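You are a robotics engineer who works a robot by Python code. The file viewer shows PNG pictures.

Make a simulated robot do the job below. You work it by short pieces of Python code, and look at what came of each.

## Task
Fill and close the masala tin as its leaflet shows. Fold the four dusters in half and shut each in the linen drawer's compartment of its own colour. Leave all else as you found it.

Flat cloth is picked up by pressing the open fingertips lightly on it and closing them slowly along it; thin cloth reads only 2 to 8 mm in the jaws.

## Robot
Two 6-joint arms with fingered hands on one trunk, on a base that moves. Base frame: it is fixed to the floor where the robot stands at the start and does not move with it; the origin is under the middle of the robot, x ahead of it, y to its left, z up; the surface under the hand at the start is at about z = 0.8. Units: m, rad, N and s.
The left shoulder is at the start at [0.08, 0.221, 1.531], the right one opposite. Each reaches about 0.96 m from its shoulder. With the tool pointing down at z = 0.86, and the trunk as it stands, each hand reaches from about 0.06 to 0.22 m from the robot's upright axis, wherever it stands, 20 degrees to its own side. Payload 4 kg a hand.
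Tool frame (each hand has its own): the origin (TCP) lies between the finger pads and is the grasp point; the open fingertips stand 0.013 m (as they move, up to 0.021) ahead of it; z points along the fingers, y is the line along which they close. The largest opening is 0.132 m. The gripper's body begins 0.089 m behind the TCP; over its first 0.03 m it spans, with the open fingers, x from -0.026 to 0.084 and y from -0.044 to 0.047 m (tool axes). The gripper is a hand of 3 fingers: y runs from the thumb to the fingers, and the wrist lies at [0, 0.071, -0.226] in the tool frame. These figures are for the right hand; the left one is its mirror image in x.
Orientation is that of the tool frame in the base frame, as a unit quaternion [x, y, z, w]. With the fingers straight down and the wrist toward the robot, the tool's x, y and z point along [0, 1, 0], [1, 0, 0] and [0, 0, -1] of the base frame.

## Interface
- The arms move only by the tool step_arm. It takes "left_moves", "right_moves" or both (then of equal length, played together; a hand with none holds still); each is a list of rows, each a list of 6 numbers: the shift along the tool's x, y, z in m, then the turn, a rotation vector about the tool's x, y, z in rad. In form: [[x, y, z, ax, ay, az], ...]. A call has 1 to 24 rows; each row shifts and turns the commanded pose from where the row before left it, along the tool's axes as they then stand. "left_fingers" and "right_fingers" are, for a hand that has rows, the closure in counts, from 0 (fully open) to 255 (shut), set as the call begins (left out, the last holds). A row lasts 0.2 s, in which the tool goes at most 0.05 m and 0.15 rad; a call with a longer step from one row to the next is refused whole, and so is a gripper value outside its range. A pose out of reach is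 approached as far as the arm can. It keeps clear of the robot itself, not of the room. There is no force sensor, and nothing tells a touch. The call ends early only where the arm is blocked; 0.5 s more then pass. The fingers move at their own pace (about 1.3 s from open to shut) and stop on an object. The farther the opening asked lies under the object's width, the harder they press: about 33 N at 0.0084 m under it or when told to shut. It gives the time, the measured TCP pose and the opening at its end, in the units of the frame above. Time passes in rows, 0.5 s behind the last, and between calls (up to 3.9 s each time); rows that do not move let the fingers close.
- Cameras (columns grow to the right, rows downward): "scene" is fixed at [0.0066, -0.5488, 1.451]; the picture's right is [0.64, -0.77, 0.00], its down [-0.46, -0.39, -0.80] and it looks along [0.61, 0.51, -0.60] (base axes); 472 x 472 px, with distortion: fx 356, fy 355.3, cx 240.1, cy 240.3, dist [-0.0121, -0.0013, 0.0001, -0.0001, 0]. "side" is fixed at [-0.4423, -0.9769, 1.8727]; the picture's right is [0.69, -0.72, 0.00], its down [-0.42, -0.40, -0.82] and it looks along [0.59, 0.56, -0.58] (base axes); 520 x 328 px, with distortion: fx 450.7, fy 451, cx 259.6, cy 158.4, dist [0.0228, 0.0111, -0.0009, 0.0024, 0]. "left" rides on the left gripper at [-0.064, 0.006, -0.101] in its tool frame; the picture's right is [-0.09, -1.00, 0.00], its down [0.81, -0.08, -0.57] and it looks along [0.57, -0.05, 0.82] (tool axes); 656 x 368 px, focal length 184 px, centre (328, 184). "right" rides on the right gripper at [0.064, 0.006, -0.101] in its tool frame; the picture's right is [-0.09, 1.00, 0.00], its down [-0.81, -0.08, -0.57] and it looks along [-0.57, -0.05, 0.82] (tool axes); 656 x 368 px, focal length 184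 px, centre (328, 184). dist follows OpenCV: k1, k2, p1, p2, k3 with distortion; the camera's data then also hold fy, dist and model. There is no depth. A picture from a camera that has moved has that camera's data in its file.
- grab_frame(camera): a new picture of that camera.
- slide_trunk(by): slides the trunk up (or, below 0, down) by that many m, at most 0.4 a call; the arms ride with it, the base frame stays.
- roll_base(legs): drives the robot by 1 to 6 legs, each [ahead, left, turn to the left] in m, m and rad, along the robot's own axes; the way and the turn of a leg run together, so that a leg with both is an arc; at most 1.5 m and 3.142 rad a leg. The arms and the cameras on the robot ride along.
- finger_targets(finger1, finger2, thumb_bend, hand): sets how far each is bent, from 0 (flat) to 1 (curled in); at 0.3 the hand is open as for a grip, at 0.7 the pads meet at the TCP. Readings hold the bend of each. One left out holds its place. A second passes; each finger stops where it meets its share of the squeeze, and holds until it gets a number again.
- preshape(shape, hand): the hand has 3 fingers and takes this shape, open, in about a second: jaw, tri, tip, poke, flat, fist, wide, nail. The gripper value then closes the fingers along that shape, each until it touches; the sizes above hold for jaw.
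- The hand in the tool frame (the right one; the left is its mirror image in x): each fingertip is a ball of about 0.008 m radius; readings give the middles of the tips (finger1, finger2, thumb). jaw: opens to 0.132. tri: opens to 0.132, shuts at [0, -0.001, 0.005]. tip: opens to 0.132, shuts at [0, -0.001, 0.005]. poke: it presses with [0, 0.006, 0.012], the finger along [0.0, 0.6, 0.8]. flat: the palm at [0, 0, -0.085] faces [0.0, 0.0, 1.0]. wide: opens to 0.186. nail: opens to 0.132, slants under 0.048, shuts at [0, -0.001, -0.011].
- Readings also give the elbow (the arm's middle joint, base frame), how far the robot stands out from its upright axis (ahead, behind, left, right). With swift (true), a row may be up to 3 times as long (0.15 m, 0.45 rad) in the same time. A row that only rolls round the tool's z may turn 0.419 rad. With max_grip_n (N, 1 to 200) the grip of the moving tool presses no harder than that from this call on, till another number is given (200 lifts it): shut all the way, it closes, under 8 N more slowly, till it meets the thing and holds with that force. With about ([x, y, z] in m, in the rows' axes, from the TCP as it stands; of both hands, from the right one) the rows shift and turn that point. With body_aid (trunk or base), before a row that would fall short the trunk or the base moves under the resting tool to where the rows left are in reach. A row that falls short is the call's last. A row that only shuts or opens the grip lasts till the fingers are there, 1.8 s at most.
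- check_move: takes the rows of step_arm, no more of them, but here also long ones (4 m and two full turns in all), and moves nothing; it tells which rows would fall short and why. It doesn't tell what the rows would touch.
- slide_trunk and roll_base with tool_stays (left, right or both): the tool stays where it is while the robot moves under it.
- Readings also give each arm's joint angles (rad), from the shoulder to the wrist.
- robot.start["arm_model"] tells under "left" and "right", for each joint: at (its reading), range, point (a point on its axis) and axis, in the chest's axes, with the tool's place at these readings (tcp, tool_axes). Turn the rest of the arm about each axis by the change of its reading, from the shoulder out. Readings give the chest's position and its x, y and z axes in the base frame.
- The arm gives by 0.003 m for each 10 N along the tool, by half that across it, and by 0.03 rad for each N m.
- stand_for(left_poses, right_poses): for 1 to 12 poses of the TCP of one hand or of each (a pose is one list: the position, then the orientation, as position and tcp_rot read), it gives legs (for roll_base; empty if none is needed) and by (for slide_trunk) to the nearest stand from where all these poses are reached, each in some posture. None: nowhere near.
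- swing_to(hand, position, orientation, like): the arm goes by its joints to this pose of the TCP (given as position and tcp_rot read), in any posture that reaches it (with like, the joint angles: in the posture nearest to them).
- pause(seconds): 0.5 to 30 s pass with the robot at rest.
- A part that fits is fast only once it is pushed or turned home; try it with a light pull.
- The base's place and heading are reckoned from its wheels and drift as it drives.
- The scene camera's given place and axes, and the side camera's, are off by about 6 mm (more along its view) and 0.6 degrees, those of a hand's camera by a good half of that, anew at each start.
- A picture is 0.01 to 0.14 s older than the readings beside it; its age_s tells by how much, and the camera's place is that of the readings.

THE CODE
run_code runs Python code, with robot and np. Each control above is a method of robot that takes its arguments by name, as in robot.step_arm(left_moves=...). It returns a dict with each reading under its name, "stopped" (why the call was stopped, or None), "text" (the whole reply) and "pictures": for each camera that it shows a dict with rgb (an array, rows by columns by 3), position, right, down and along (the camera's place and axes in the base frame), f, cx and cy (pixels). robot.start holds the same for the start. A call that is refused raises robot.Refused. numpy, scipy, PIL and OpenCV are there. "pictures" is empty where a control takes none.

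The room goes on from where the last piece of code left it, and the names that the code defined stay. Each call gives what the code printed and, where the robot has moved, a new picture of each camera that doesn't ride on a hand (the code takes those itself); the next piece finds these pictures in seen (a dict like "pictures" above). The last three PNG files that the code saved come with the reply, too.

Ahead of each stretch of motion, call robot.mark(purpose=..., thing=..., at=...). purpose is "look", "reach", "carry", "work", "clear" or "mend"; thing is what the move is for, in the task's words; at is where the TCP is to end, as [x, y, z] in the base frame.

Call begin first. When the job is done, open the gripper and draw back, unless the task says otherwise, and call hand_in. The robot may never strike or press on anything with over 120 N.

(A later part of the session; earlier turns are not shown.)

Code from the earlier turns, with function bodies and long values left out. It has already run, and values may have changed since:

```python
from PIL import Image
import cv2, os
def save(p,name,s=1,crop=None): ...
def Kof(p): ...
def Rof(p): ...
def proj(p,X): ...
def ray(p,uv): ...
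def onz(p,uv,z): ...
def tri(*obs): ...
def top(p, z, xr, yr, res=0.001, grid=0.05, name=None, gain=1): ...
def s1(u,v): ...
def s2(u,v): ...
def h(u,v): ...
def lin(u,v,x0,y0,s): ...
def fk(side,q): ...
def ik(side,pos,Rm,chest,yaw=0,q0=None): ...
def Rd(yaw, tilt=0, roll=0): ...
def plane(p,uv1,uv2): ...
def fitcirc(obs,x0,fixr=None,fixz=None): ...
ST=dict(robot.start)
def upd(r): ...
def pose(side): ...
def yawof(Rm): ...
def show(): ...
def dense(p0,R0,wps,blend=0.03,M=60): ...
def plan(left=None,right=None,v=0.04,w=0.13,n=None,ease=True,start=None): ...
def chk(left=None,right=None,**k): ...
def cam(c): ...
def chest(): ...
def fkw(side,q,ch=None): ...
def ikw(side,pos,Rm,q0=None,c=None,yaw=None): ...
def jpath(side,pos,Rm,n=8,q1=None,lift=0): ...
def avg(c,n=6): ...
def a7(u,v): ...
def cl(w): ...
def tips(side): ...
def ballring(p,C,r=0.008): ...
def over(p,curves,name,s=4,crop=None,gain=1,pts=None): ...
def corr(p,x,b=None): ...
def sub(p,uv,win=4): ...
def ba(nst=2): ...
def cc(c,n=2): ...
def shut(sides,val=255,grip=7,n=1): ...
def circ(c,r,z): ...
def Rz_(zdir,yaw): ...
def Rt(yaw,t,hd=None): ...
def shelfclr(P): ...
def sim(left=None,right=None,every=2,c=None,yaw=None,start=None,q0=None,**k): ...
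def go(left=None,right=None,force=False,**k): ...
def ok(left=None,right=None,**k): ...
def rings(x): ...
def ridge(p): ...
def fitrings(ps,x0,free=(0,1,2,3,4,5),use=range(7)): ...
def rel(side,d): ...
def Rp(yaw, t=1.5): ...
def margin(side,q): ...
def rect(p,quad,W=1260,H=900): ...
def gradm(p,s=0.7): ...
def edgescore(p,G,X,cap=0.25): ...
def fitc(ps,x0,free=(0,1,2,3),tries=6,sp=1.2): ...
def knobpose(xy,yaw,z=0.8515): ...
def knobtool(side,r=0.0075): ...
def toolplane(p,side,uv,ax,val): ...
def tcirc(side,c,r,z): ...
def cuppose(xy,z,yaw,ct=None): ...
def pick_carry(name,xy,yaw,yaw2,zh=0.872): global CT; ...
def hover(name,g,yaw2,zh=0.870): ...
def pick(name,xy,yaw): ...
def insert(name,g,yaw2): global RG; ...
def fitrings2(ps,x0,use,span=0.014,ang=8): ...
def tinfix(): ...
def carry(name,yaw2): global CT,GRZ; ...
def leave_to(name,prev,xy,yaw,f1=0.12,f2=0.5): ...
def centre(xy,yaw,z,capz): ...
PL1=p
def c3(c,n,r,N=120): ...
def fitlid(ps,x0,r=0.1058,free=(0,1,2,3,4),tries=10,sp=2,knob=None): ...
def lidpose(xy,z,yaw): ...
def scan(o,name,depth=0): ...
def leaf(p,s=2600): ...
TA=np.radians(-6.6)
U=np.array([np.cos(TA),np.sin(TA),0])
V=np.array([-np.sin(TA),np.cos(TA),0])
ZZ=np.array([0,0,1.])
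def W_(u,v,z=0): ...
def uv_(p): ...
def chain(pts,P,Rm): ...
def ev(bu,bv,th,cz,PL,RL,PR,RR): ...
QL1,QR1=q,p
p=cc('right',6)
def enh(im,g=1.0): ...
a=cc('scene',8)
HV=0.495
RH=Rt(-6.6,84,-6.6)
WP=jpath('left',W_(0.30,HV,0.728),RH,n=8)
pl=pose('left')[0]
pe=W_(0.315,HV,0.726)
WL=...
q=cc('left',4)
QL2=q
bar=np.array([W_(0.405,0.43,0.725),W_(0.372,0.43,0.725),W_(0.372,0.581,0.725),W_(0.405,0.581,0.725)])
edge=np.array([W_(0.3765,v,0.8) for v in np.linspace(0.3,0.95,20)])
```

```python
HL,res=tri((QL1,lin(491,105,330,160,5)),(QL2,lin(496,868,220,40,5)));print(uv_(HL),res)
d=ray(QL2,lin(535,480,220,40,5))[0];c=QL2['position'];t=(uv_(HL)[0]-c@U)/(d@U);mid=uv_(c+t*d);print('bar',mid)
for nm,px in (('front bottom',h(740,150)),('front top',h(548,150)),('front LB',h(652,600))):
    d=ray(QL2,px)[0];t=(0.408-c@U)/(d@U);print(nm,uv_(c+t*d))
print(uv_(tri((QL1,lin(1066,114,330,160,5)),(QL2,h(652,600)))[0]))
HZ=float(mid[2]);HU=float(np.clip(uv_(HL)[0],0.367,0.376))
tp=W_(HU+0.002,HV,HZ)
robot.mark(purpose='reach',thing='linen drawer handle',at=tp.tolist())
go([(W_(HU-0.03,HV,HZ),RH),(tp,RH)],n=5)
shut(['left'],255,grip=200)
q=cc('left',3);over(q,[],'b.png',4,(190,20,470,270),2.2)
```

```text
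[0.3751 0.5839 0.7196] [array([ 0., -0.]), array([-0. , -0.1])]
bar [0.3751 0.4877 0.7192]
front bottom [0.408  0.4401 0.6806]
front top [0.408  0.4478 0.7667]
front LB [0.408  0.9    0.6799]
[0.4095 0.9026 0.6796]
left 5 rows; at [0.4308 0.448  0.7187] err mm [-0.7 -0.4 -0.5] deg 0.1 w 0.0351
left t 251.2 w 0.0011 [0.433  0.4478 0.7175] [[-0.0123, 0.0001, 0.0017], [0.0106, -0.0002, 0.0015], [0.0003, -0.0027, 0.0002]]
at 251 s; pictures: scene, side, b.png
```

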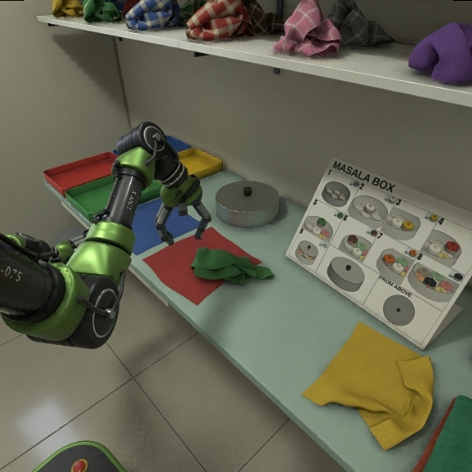

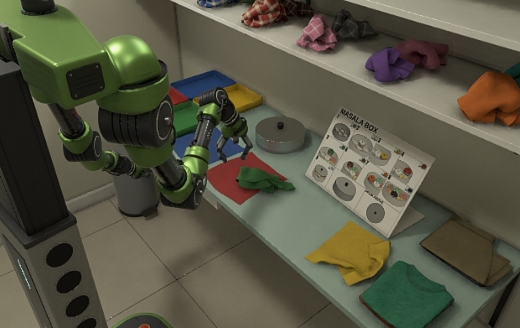

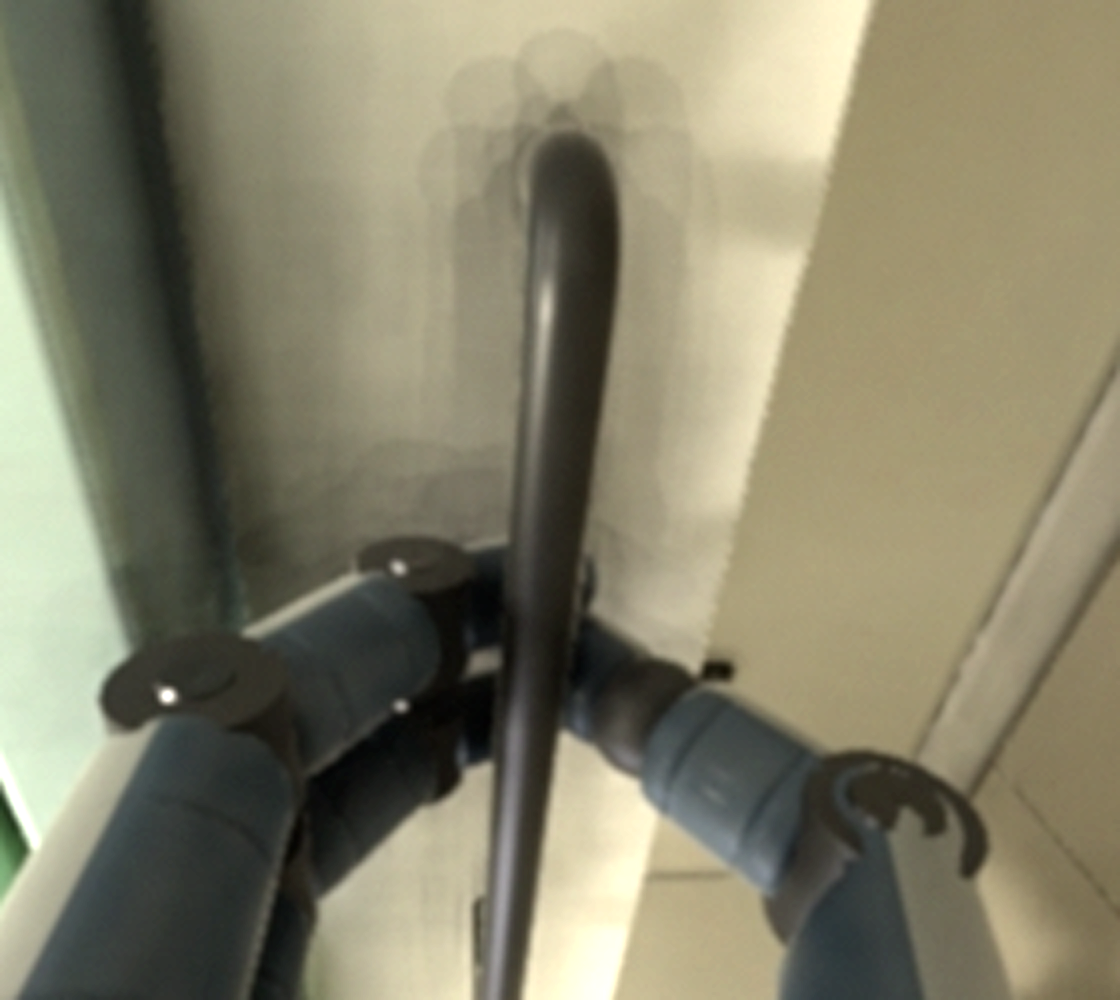

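```python
pl,Rl=pose('left');print(uv_(pl))
tp=W_(0.377-0.23,HV,0.719)
robot.mark(purpose='work',thing='linen drawer',at=W_(0.07,HV,0.719).tolist())
go([(tp,RH)],v=0.028);print(ST['left_fingertips'],ST['left_joint angles'])
a,b=cc('scene',4),cc('side',4);p=cc('right',3);q=cc('left',3)
over(p,[],'a.png',2,None,1.3);over(q,[],'b.png',2,None,1.6)
```

```text
[0.3787 0.4946 0.7175]
left 10 rows; at [0.2025 0.4733 0.7173] err mm [-0.4 -1.5 -1.7] deg 0.4 w 0.0002
[[-0.0116, -0.0021, 0.0017], [0.0117, -0.0015, 0.0017], [0.0003, -0.0027, 0.0002]] [1.468, -0.019, 0.0, 1.018, 0.859, -1.18, -2.009]
at 254 s; pictures: scene, side, a.png, b.png
```

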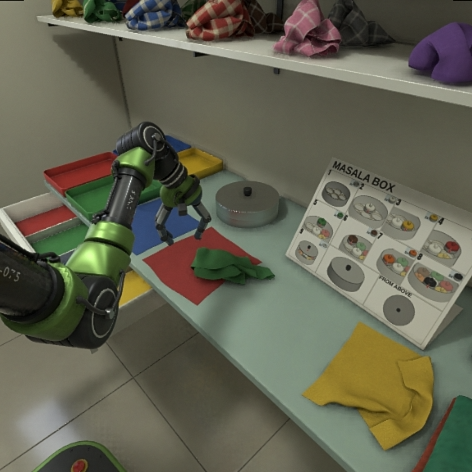

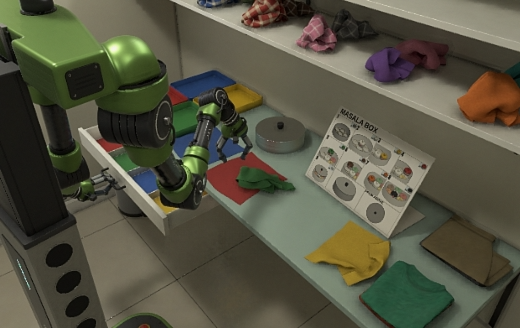

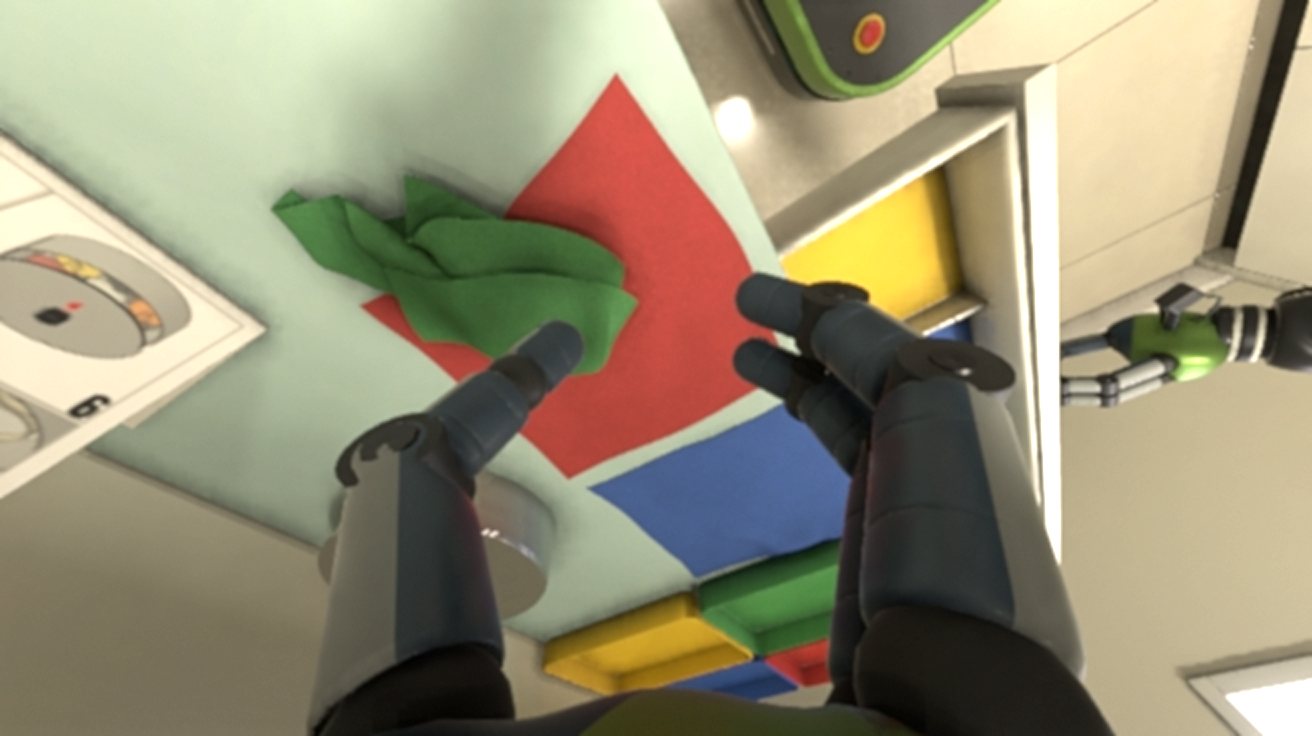

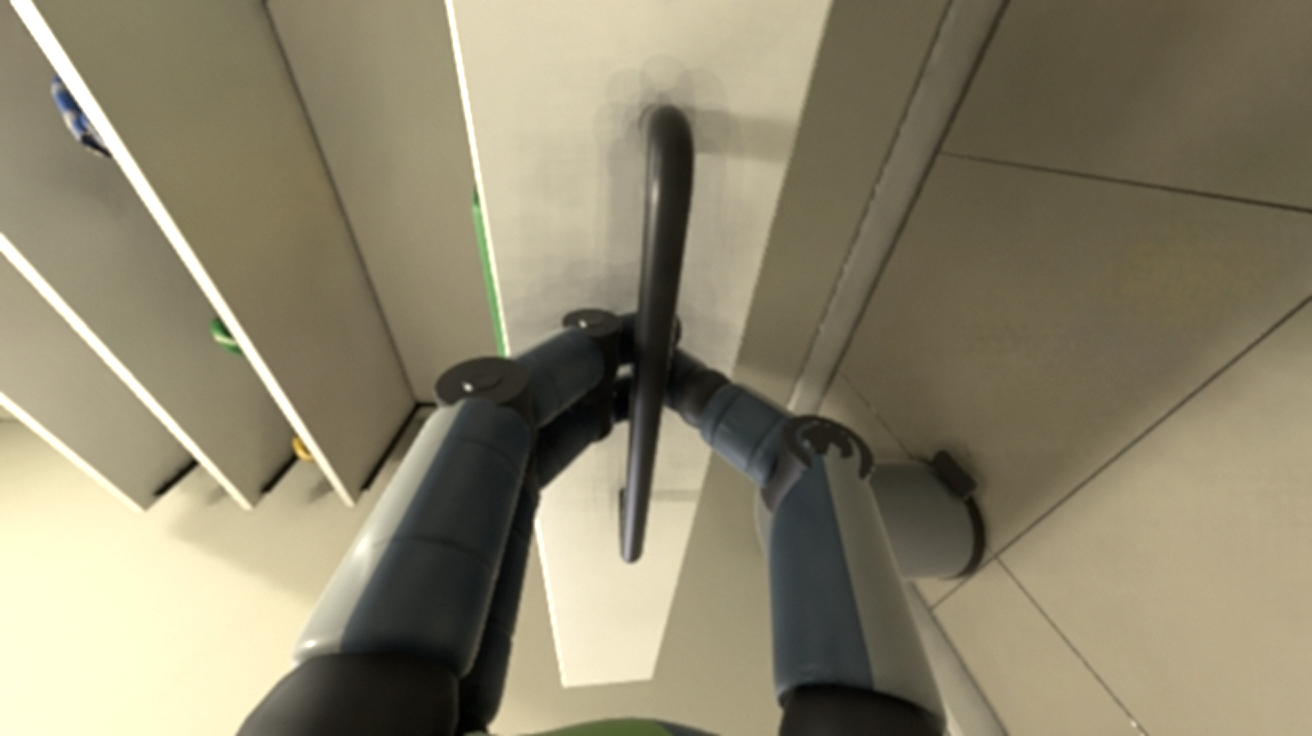

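```python
over(a,[],'a.png',6,(0,170,200,370),2.0)
over(b,[],'b.png',7,(60,110,240,250),2.0)
for nm,px in (('floor front right',h(944,166)),('floor front left',h(963,289))):
    print(nm,[uv_(onz(p,px,z)).round(3) for z in (0.69,0.70)])
for nm,px in (('wall top inner corner',h(1005,127)),('divider top at front',h(985,303)),('front panel top R',h(1056,64)),('panel top R inner',h(1026,80))):
    print(nm,[uv_(onz(p,px,z)).round(3) for z in (0.73,0.745,0.76,0.767)])
print(ok([(W_(0.03,HV,0.719),RH)],v=0.012))
```

```text
floor front right [array([0.191, 0.179, 0.69 ]), array([0.197, 0.173, 0.7  ])]
floor front left [array([0.192, 0.323, 0.69 ]), array([0.198, 0.313, 0.7  ])]
wall top inner corner [array([0.169, 0.156, 0.73 ]), array([0.18 , 0.149, 0.745]), array([0.191, 0.141, 0.76 ]), array([0.196, 0.137, 0.767])]
divider top at front [array([0.198, 0.317, 0.73 ]), array([0.207, 0.302, 0.745]), array([0.217, 0.287, 0.76 ]), array([0.222, 0.28 , 0.767])]
front panel top R [array([0.134, 0.134, 0.73 ]), array([0.146, 0.127, 0.745]), array([0.159, 0.121, 0.76 ]), array([0.165, 0.117, 0.767])]
panel top R inner [array([0.153, 0.132, 0.73 ]), array([0.165, 0.125, 0.745]), array([0.177, 0.119, 0.76 ]), array([0.182, 0.116, 0.767])]
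every row is in reach
at 254 s; pictures: scene, side, a.png, b.png
```

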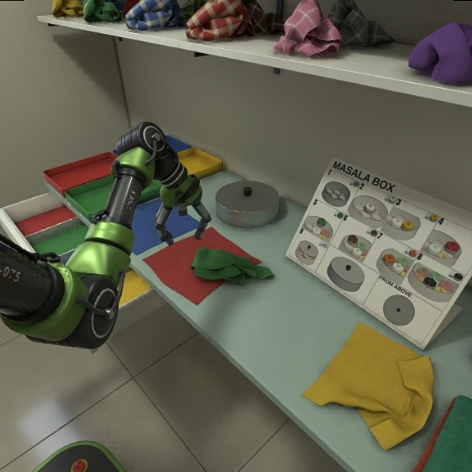

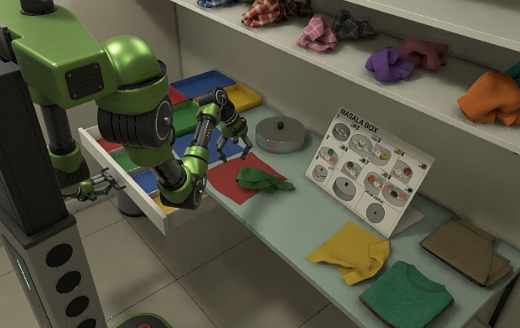

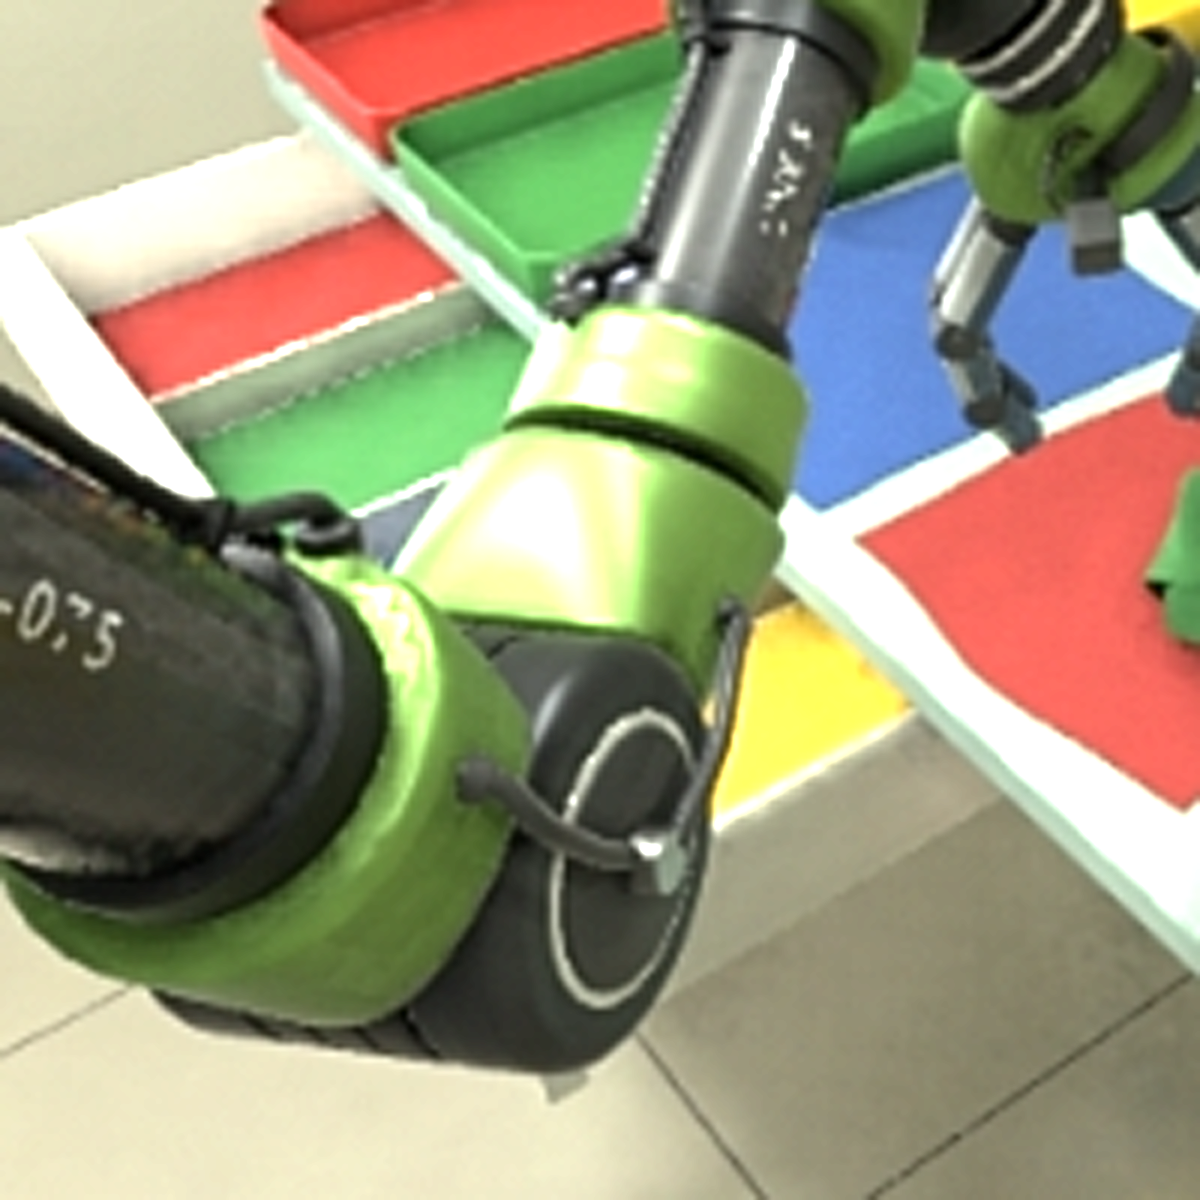

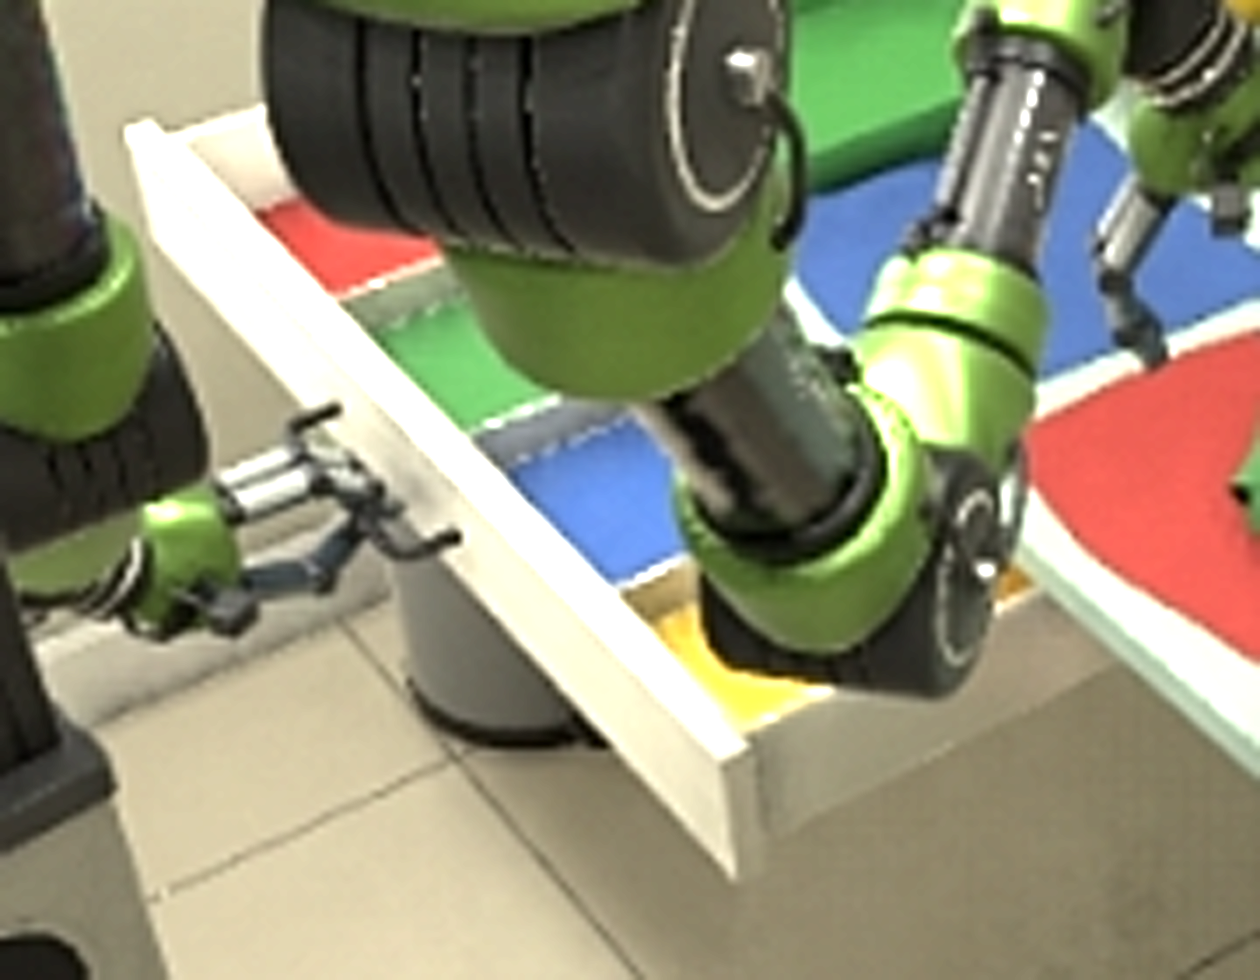

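```python
robot.mark(purpose='work',thing='linen drawer',at=W_(0.04,HV,0.719).tolist())
ucmd=uv_(pose('left')[0])[0]
for d in (0.024,0.02,0.018,0.018,0.016,0.016):
    r=upd(robot.step_arm(left_moves=[rel('left',-U*d/2)]*2));ucmd-=d
    pu=uv_(pose('left')[0]);print(round(ucmd,4),pu,'lag',round(pu[0]-ucmd,4),ST['left_width'],np.array(ST['left_fingertips'])[:,1:].ravel(),r['stopped'])
    if pu[0]-ucmd>0.005 or r['stopped'] or ST['left_width']>0.004: break
show()
a,b=cc('scene',4),cc('side',4);p=cc('right',3)
over(a,[],'a.png',6,(0,170,200,370),1.8)
over(b,[],'b.png',7,(40,110,220,250),1.8);over(p,[],'c.png',2,None,1.2)
```

```text
0.1228 [0.1234 0.495  0.7195] lag 0.0007 0.0002 [-0.0021  0.0017 -0.0015  0.0017 -0.0027  0.0002] None
0.1028 [0.1033 0.4935 0.719 ] lag 0.0005 0.0002 [-0.0021  0.0017 -0.0015  0.0017 -0.0027  0.0002] None
0.0848 [0.0853 0.4951 0.7187] lag 0.0005 0.0002 [-0.0021  0.0017 -0.0015  0.0017 -0.0027  0.0002] None
0.0668 [0.0677 0.4931 0.7191] lag 0.0009 0.0002 [-0.0021  0.0017 -0.0015  0.0017 -0.0027  0.0002] None
0.0508 [0.0511 0.4929 0.7198] lag 0.0003 0.0002 [-0.0021  0.0017 -0.0015  0.0017 -0.0027  0.0002] None
0.0348 [0.0343 0.4941 0.7202] lag -0.0004 0.0002 [-0.0021  0.0017 -0.0015  0.0017 -0.0027  0.0002] None
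left [0.0909 0.4869 0.7202] yaw -7.8 z [ 0.989 -0.107 -0.098] w 0.0002 q [ 1.82  0.04  0.    0.94  0.73 -1.39 -2.23] elb [-0.0596, 0.2532, 1.0324]
right [ 0.4372 -0.0068  0.9582] yaw 145.2 z [-0.046  0.028 -0.999] w 0.0485 q [-0.55  0.39  0.    1.63 -0.59 -1.7  -2.15] elb [0.1119, -0.1451, 1.0757]
t 258.9 base [-0.1202, -0.0219, 0.007] chest [-0.1189, -0.019, 1.4055] stopped None
at 259 s; pictures: scene, side, a.png, b.png, c.png
```

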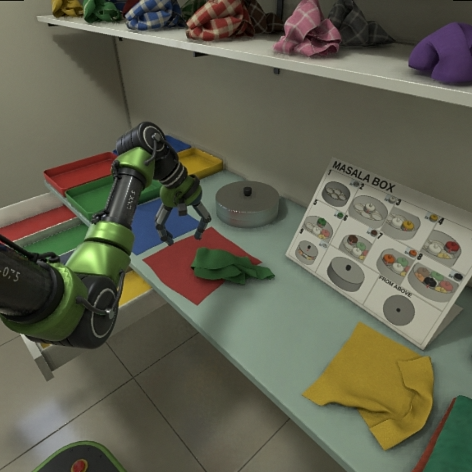

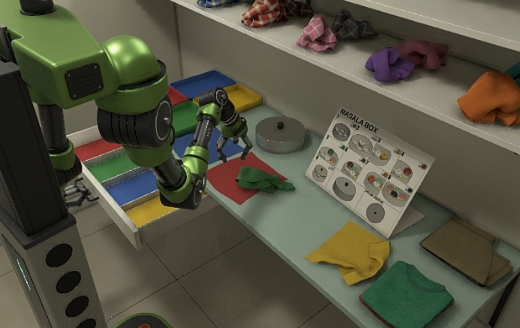

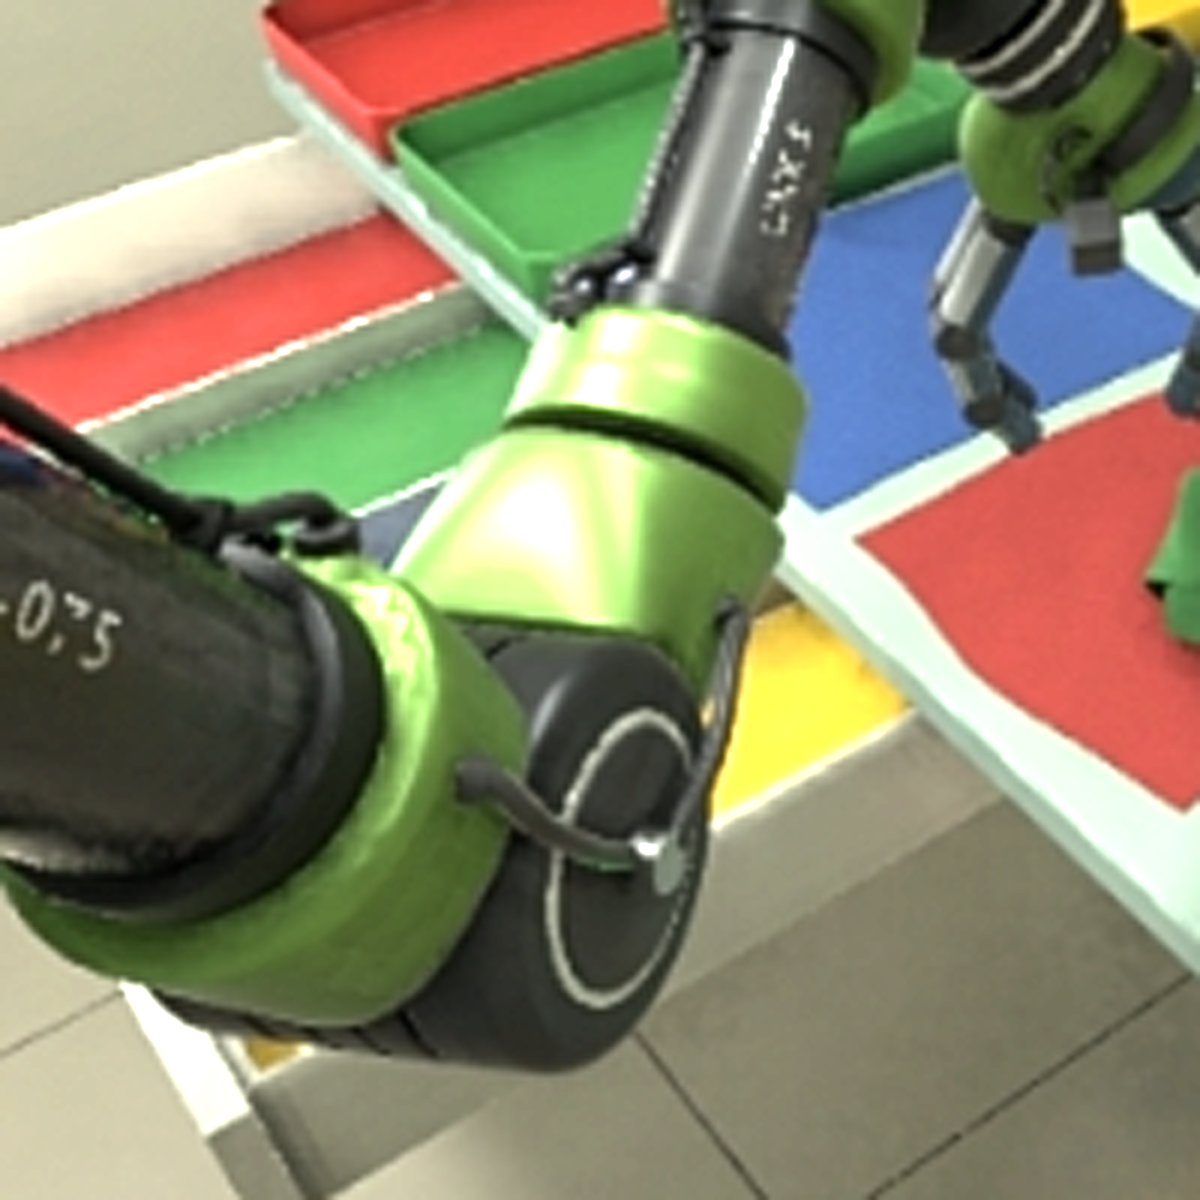

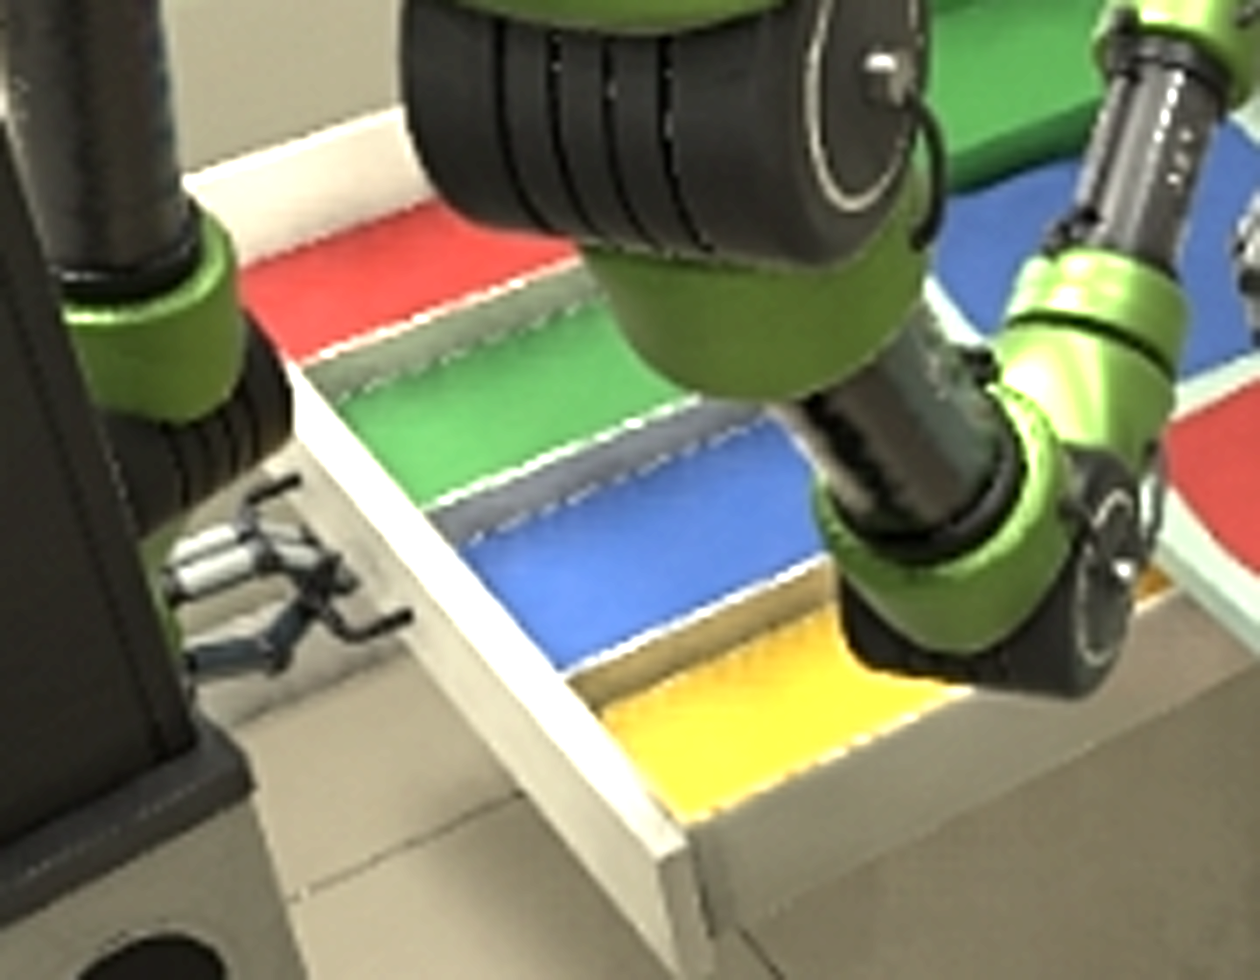

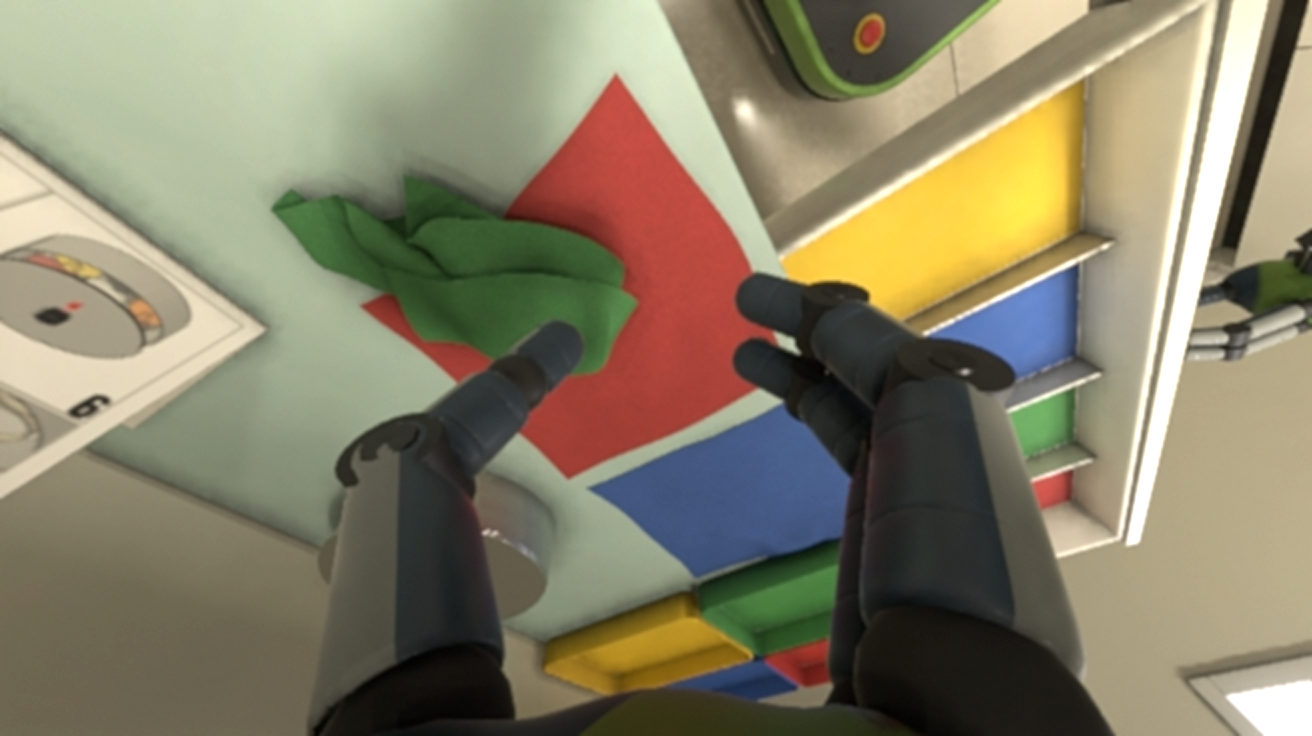

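```python
QR2=p
for nm,px in (('yellow floor R',h(1084,80)),('yellow floor L',h(1081,231)),('blue floor L',h(1076,356)),('green floor L',h(1073,443)),('red floor L',h(1071,500))):
    print(nm,[uv_(onz(p,px,z)).round(3) for z in (0.688,0.694)])
for nm,px,pd in (('div1 top',h(1113,243),(565,678)),('div2 top',h(1101,373),(425,508)),('div3 top',h(1093,459),(297,365))):
    print(nm,[uv_(onz(p,px,z)).round(3) for z in (0.725,0.73,0.735)],[uv_(onz(b,lin(*pd,40,110,7),z)).round(3) for z in (0.73,)])
for px in ((605,712),(465,543),(338,402),(245,268)): print('side floor',uv_(onz(b,lin(*px,40,110,7),0.692)).round(3))
print('wall',[uv_(onz(QL1,h(*px),0)).round(2) for px in ((1098,0),(1000,210),(925,362))])
def topuv(p,z,ur,vr,res=0.0005,grid=0.05,name=None,gain=1.5,pts=None):
    us=np.arange(ur[1],ur[0],-res);vs=np.arange(vr[1],vr[0],-res);Vv,Uu=np.meshgrid(vs,us)
    X=Uu.reshape(-1,1)*U+Vv.reshape(-1,1)*V+z*ZZ;uv=proj(p,X).astype(np.float32)
    im=cv2.remap(p['rgb'],uv[:,0].reshape(Uu.shape),uv[:,1].reshape(Uu.shape),cv2.INTER_CUBIC);im=np.clip(im.astype(float)*gain,0,255).astype(np.uint8)
    if grid:
        ov=im.copy()
        for g in np.arange(np.ceil(ur[0]/grid)*grid,ur[1],grid):
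            r=int(round((ur[1]-g)/res));cv2.line(ov,(0,r),(im.shape[1],r),(255,255,255),1)
            for I in(im,ov):cv2.putText(I,'%.2f'%g,(2,r-2),0,0.45,(255,0,255),1)
        for g in np.arange(np.ceil(vr[0]/grid)*grid,vr[1],grid):
            c=int(round((vr[1]-g)/res));cv2.line(ov,(c,0),(c,im.shape[0]),(255,255,255),1)
            for I in(im,ov):cv2.putText(I,'%.2f'%g,(c+2,12),0,0.45,(255,0,255),1)
        im=cv2.addWeighted(im,0.7,ov,0.3,0)
    if pts is not None:
        for u_,v_ in pts: cv2.drawMarker(im,(int((vr[1]-v_)/res),int((ur[1]-u_)/res)),(0,255,255),cv2.MARKER_CROSS,14,1)
    if name: Image.fromarray(im).save(name)
    return im
a=cc('scene',8)
topuv(a,0.803,(0.34,0.72),(-0.66,-0.24),0.0004,name='a.png',gain=1.7)
topuv(PL1,0.803,(0.34,0.72),(-0.66,-0.24),0.0004,name='b.png',gain=1.4)
Image.fromarray(enh(over(a,[],None,7,(295,312,445,462),1.7))).save('c.png')
```

```text
yellow floor R [array([0.078, 0.178, 0.688]), array([0.083, 0.175, 0.694])]
yellow floor L [array([0.076, 0.326, 0.688]), array([0.081, 0.321, 0.694])]
blue floor L [array([0.076, 0.514, 0.688]), array([0.082, 0.506, 0.694])]
green floor L [array([0.076, 0.713, 0.688]), array([0.081, 0.701, 0.694])]
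red floor L [array([0.076, 0.895, 0.688]), array([0.081, 0.88 , 0.694])]
div1 top [array([0.082, 0.324, 0.725]), array([0.087, 0.319, 0.73 ]), array([0.092, 0.314, 0.735])] [array([0.092, 0.318, 0.73 ])]
div2 top [array([0.082, 0.511, 0.725]), array([0.087, 0.503, 0.73 ]), array([0.092, 0.495, 0.735])] [array([0.095, 0.509, 0.73 ])]
div3 top [array([0.082, 0.702, 0.725]), array([0.087, 0.691, 0.73 ]), array([0.092, 0.68 , 0.735])] [array([0.093, 0.695, 0.73 ])]
side floor [0.11  0.322 0.692]
side floor [0.113 0.513 0.692]
side floor [0.112 0.697 0.692]
side floor [0.124 0.882 0.692]
wall [array([-0.04,  1.27,  0.  ]), array([0.37, 1.28, 0.  ]), array([0.87, 1.28, 0.  ])]
at 259 s; pictures: a.png, b.png, c.png
```

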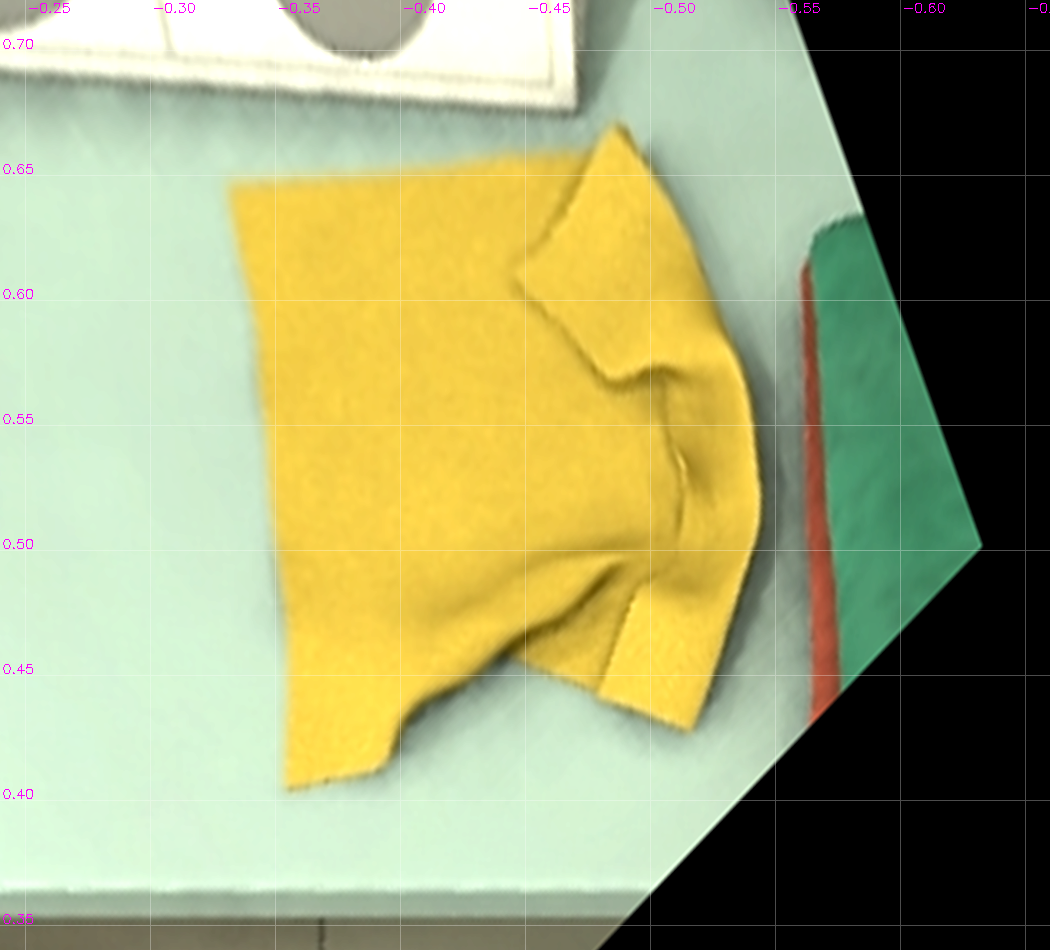

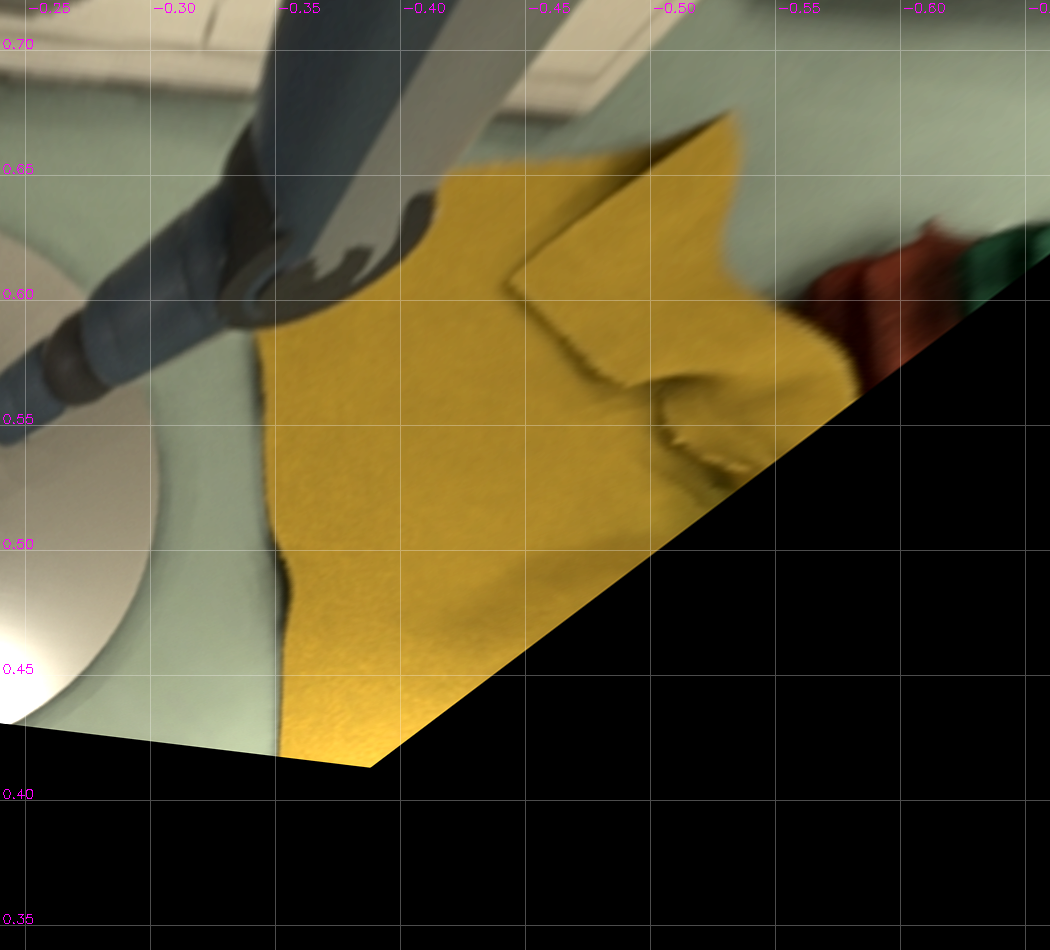

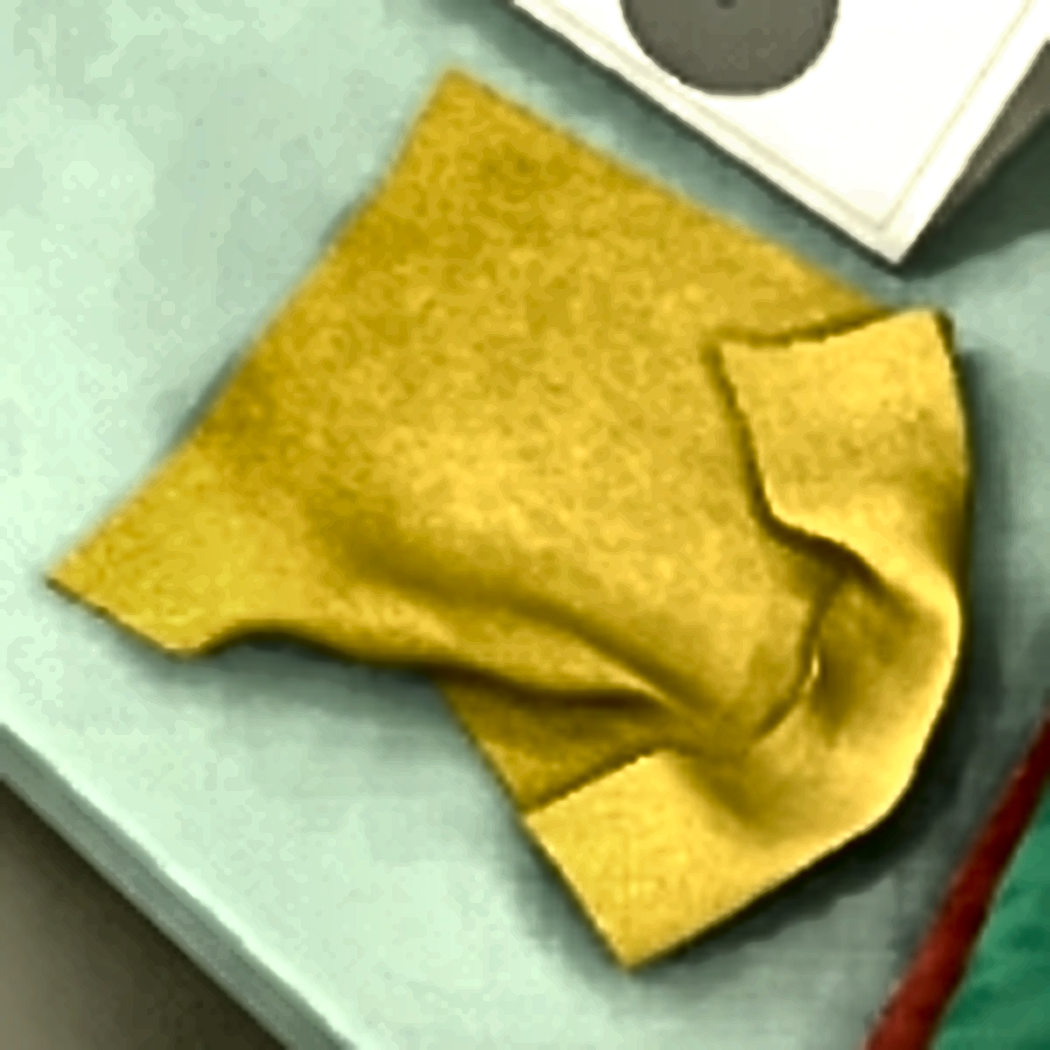

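```python
def RL_(t=0,y=83.4): return Rt(y,t,-6.6)
def RR_(t=0,y=-96.6): return Rt(y,t,-6.6)
def ev2(bu,vr,cz,uL,uR,z,tl,tr,th=6.6):
    c=W_(bu,-vr,cz);yw=np.radians(th)+TA;o=[]
    for s,P,Rm,sg in(('left',W_(uL,0,z),RL_(tl),1),('right',W_(uR,0,z),RR_(tr),-1)):
        q,e,pts=ik(s,P,Rm,c,yw,[0,0.2,0,1.6,0.6*sg*(1 if s=='left' else -1),-1.5,1.8*1]);
        if e>1e-3: q,e,pts=ikw(s,P,Rm,q0=[0,0.2,0,1.6,0.6,-1.5,2.0],c=c,yaw=yw)
        o.append((q,e,pts,chain(pts,P,Rm)))
    d=np.linalg.norm(o[0][3][:,None]-o[1][3][None],axis=2).min()
    f=lambda x:('%s'%np.delete(x[0],2).round(1)).replace(' ','',0) if x[1]<2e-3 else 'X%d'%(x[1]*1e3)
    return 'L%s R%s aa%.2f'%(f(o[0]),f(o[1]),d)
np.set_printoptions(linewidth=200)
for bu in (-0.06,-0.14):
  for cz in (1.36,1.44):
    for vr in (-0.05,0.05,0.13):
        print(bu,cz,vr,'pick ',ev2(bu,vr,cz,0.44,0.615,0.812,0,0))
        print('               carry',ev2(bu,vr,cz,0.2,0.375,0.98,10,15))
        print('               place',ev2(bu,vr,cz,0.13,0.305,0.71,0,15))
```

```text
-0.06 1.36 -0.05 pick  L[-0.5  0.3  1.4  0.6 -1.4  2. ] R[-0.   0.6  1.   0.7 -1.5  1.7] aa0.14
               carry L[-1.  -0.1  2.5  0.3 -1.7  2.5] R[-0.2 -0.   2.4  0.6 -1.8  2.1] aa0.11
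               place L[-1.1 -0.3  1.9  0.5 -1.   2.4] R[-0.3 -0.4  1.9  0.6 -1.   1.7] aa0.14
-0.06 1.36 0.05 pick  L[-0.3  0.2  1.6  0.7 -1.6  1.9] R[-0.2  0.7  0.8  0.7 -1.3  1.8] aa0.17
               carry LX18 R[-0.5  0.1  2.3  0.4 -1.7  2.3] aa0.14
               place L[-0.8 -0.5  2.   0.6 -1.1  2. ] R[-0.6 -0.3  1.8  0.4 -0.9  2.1] aa0.14
-0.06 1.36 0.13 pick  L[-0.2  0.2  1.6  0.7 -1.7  1.8] R[-0.3  0.9  0.5  0.7 -1.1  1.8] aa0.18
               carry LX34 R[-0.7  0.2  2.1  0.3 -1.6  2.4] aa0.15
               place L[-0.3 -0.6  2.   0.7 -1.3  1.6] R[-0.8 -0.1  1.6  0.3 -0.8  2.3] aa0.14
-0.06 1.44 -0.05 pick  L[-0.5  0.3  1.2  0.7 -1.2  1.9] R[-0.   0.7  0.6  0.7 -1.2  1.5] aa0.17
               carry L[-1.  -0.2  2.3  0.3 -1.4  2.5] R[-0.2 -0.2  2.3  0.6 -1.6  2. ] aa0.12
               place L[-1.1 -0.3  1.6  0.6 -0.8  2.2] R[-0.3 -0.3  1.6  0.7 -0.9  1.5] aa0.14
-0.06 1.44 0.05 pick  L[-0.3  0.2  1.3  0.7 -1.4  1.7] RX4 aa0.18
               carry L[-0.7 -0.4  2.5  0.5 -1.5  2.2] R[-0.5 -0.1  2.1  0.4 -1.5  2.2] aa0.15
               place L[-0.8 -0.5  1.7  0.7 -0.9  1.9] R[-0.6 -0.2  1.5  0.6 -0.7  1.9] aa0.14
-0.06 1.44 0.13 pick  L[-0.2  0.2  1.4  0.7 -1.5  1.6] RX23 aa0.17
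               carry L[-0.3 -0.5  2.5  0.7 -1.7  1.8] R[-0.7  0.1  2.   0.3 -1.4  2.3] aa0.16
               place L[-0.3 -0.5  1.7  0.8 -1.2  1.4] R[-0.8 -0.   1.3  0.4 -0.6  2.1] aa0.14
-0.14 1.36 -0.05 pick  L[-0.5  0.5  1.1  0.7 -1.4  1.9] RX9 aa0.17
               carry L[-0.8  0.   2.3  0.4 -1.7  2.4] R[-0.1  0.1  2.2  0.6 -1.8  2. ] aa0.10
               place L[-0.9 -0.2  1.7  0.6 -1.1  2.2] R[-0.2 -0.2  1.7  0.7 -1.1  1.6] aa0.14
-0.14 1.36 0.05 pick  L[-0.3  0.4  1.2  0.7 -1.5  1.8] RX23 aa0.17
               carry L[-0.5 -0.1  2.5  0.6 -1.9  2.2] R[-0.4  0.2  2.1  0.5 -1.7  2.2] aa0.13
               place L[-0.6 -0.4  1.9  0.7 -1.2  1.9] R[-0.5 -0.1  1.6  0.5 -1.   1.9] aa0.14
-0.14 1.36 0.13 pick  L[-0.2  0.4  1.3  0.7 -1.6  1.7] RX41 aa0.16
               carry L[-0.2 -0.1  2.5  0.8 -2.   2.1] R[-0.5  0.3  1.9  0.4 -1.6  2.3] aa0.15
               place L[-0.2 -0.4  1.9  0.7 -1.4  1.6] R[-0.6  0.   1.5  0.4 -0.9  2.1] aa0.14
-0.14 1.44 -0.05 pick  L[-0.5  0.6  0.7  0.7 -1.2  1.7] RX38 aa0.16
               carry L[-0.8 -0.1  2.2  0.4 -1.5  2.3] R[-0.1  0.   2.   0.6 -1.6  1.9] aa0.11
               place L[-0.9 -0.2  1.4  0.7 -0.9  2. ] R[-0.2 -0.1  1.4  0.7 -0.9  1.4] aa0.14
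-0.14 1.44 0.05 pick  L[-0.3  0.5  0.9  0.7 -1.3  1.6] RX52 aa0.16
               carry L[-0.5 -0.2  2.3  0.6 -1.6  2.1] R[-0.4  0.1  1.9  0.5 -1.5  2.1] aa0.14
               place L[-0.6 -0.3  1.6  0.7 -1.1  1.7] R[-0.5 -0.   1.3  0.7 -0.8  1.7] aa0.14
-0.14 1.44 0.13 pick  L[-0.2  0.4  1.   0.7 -1.4  1.5] RX71 aa0.15
               carry L[-0.2 -0.3  2.4  0.7 -1.8  1.9] R[-0.5  0.2  1.8  0.4 -1.4  2.2] aa0.16
               place L[-0.2 -0.4  1.6  0.7 -1.3  1.5] R[-0.6  0.1  1.1  0.6 -0.7  1.9] aa0.14
at 259 s; pictures: none, as the robot has not moved
```

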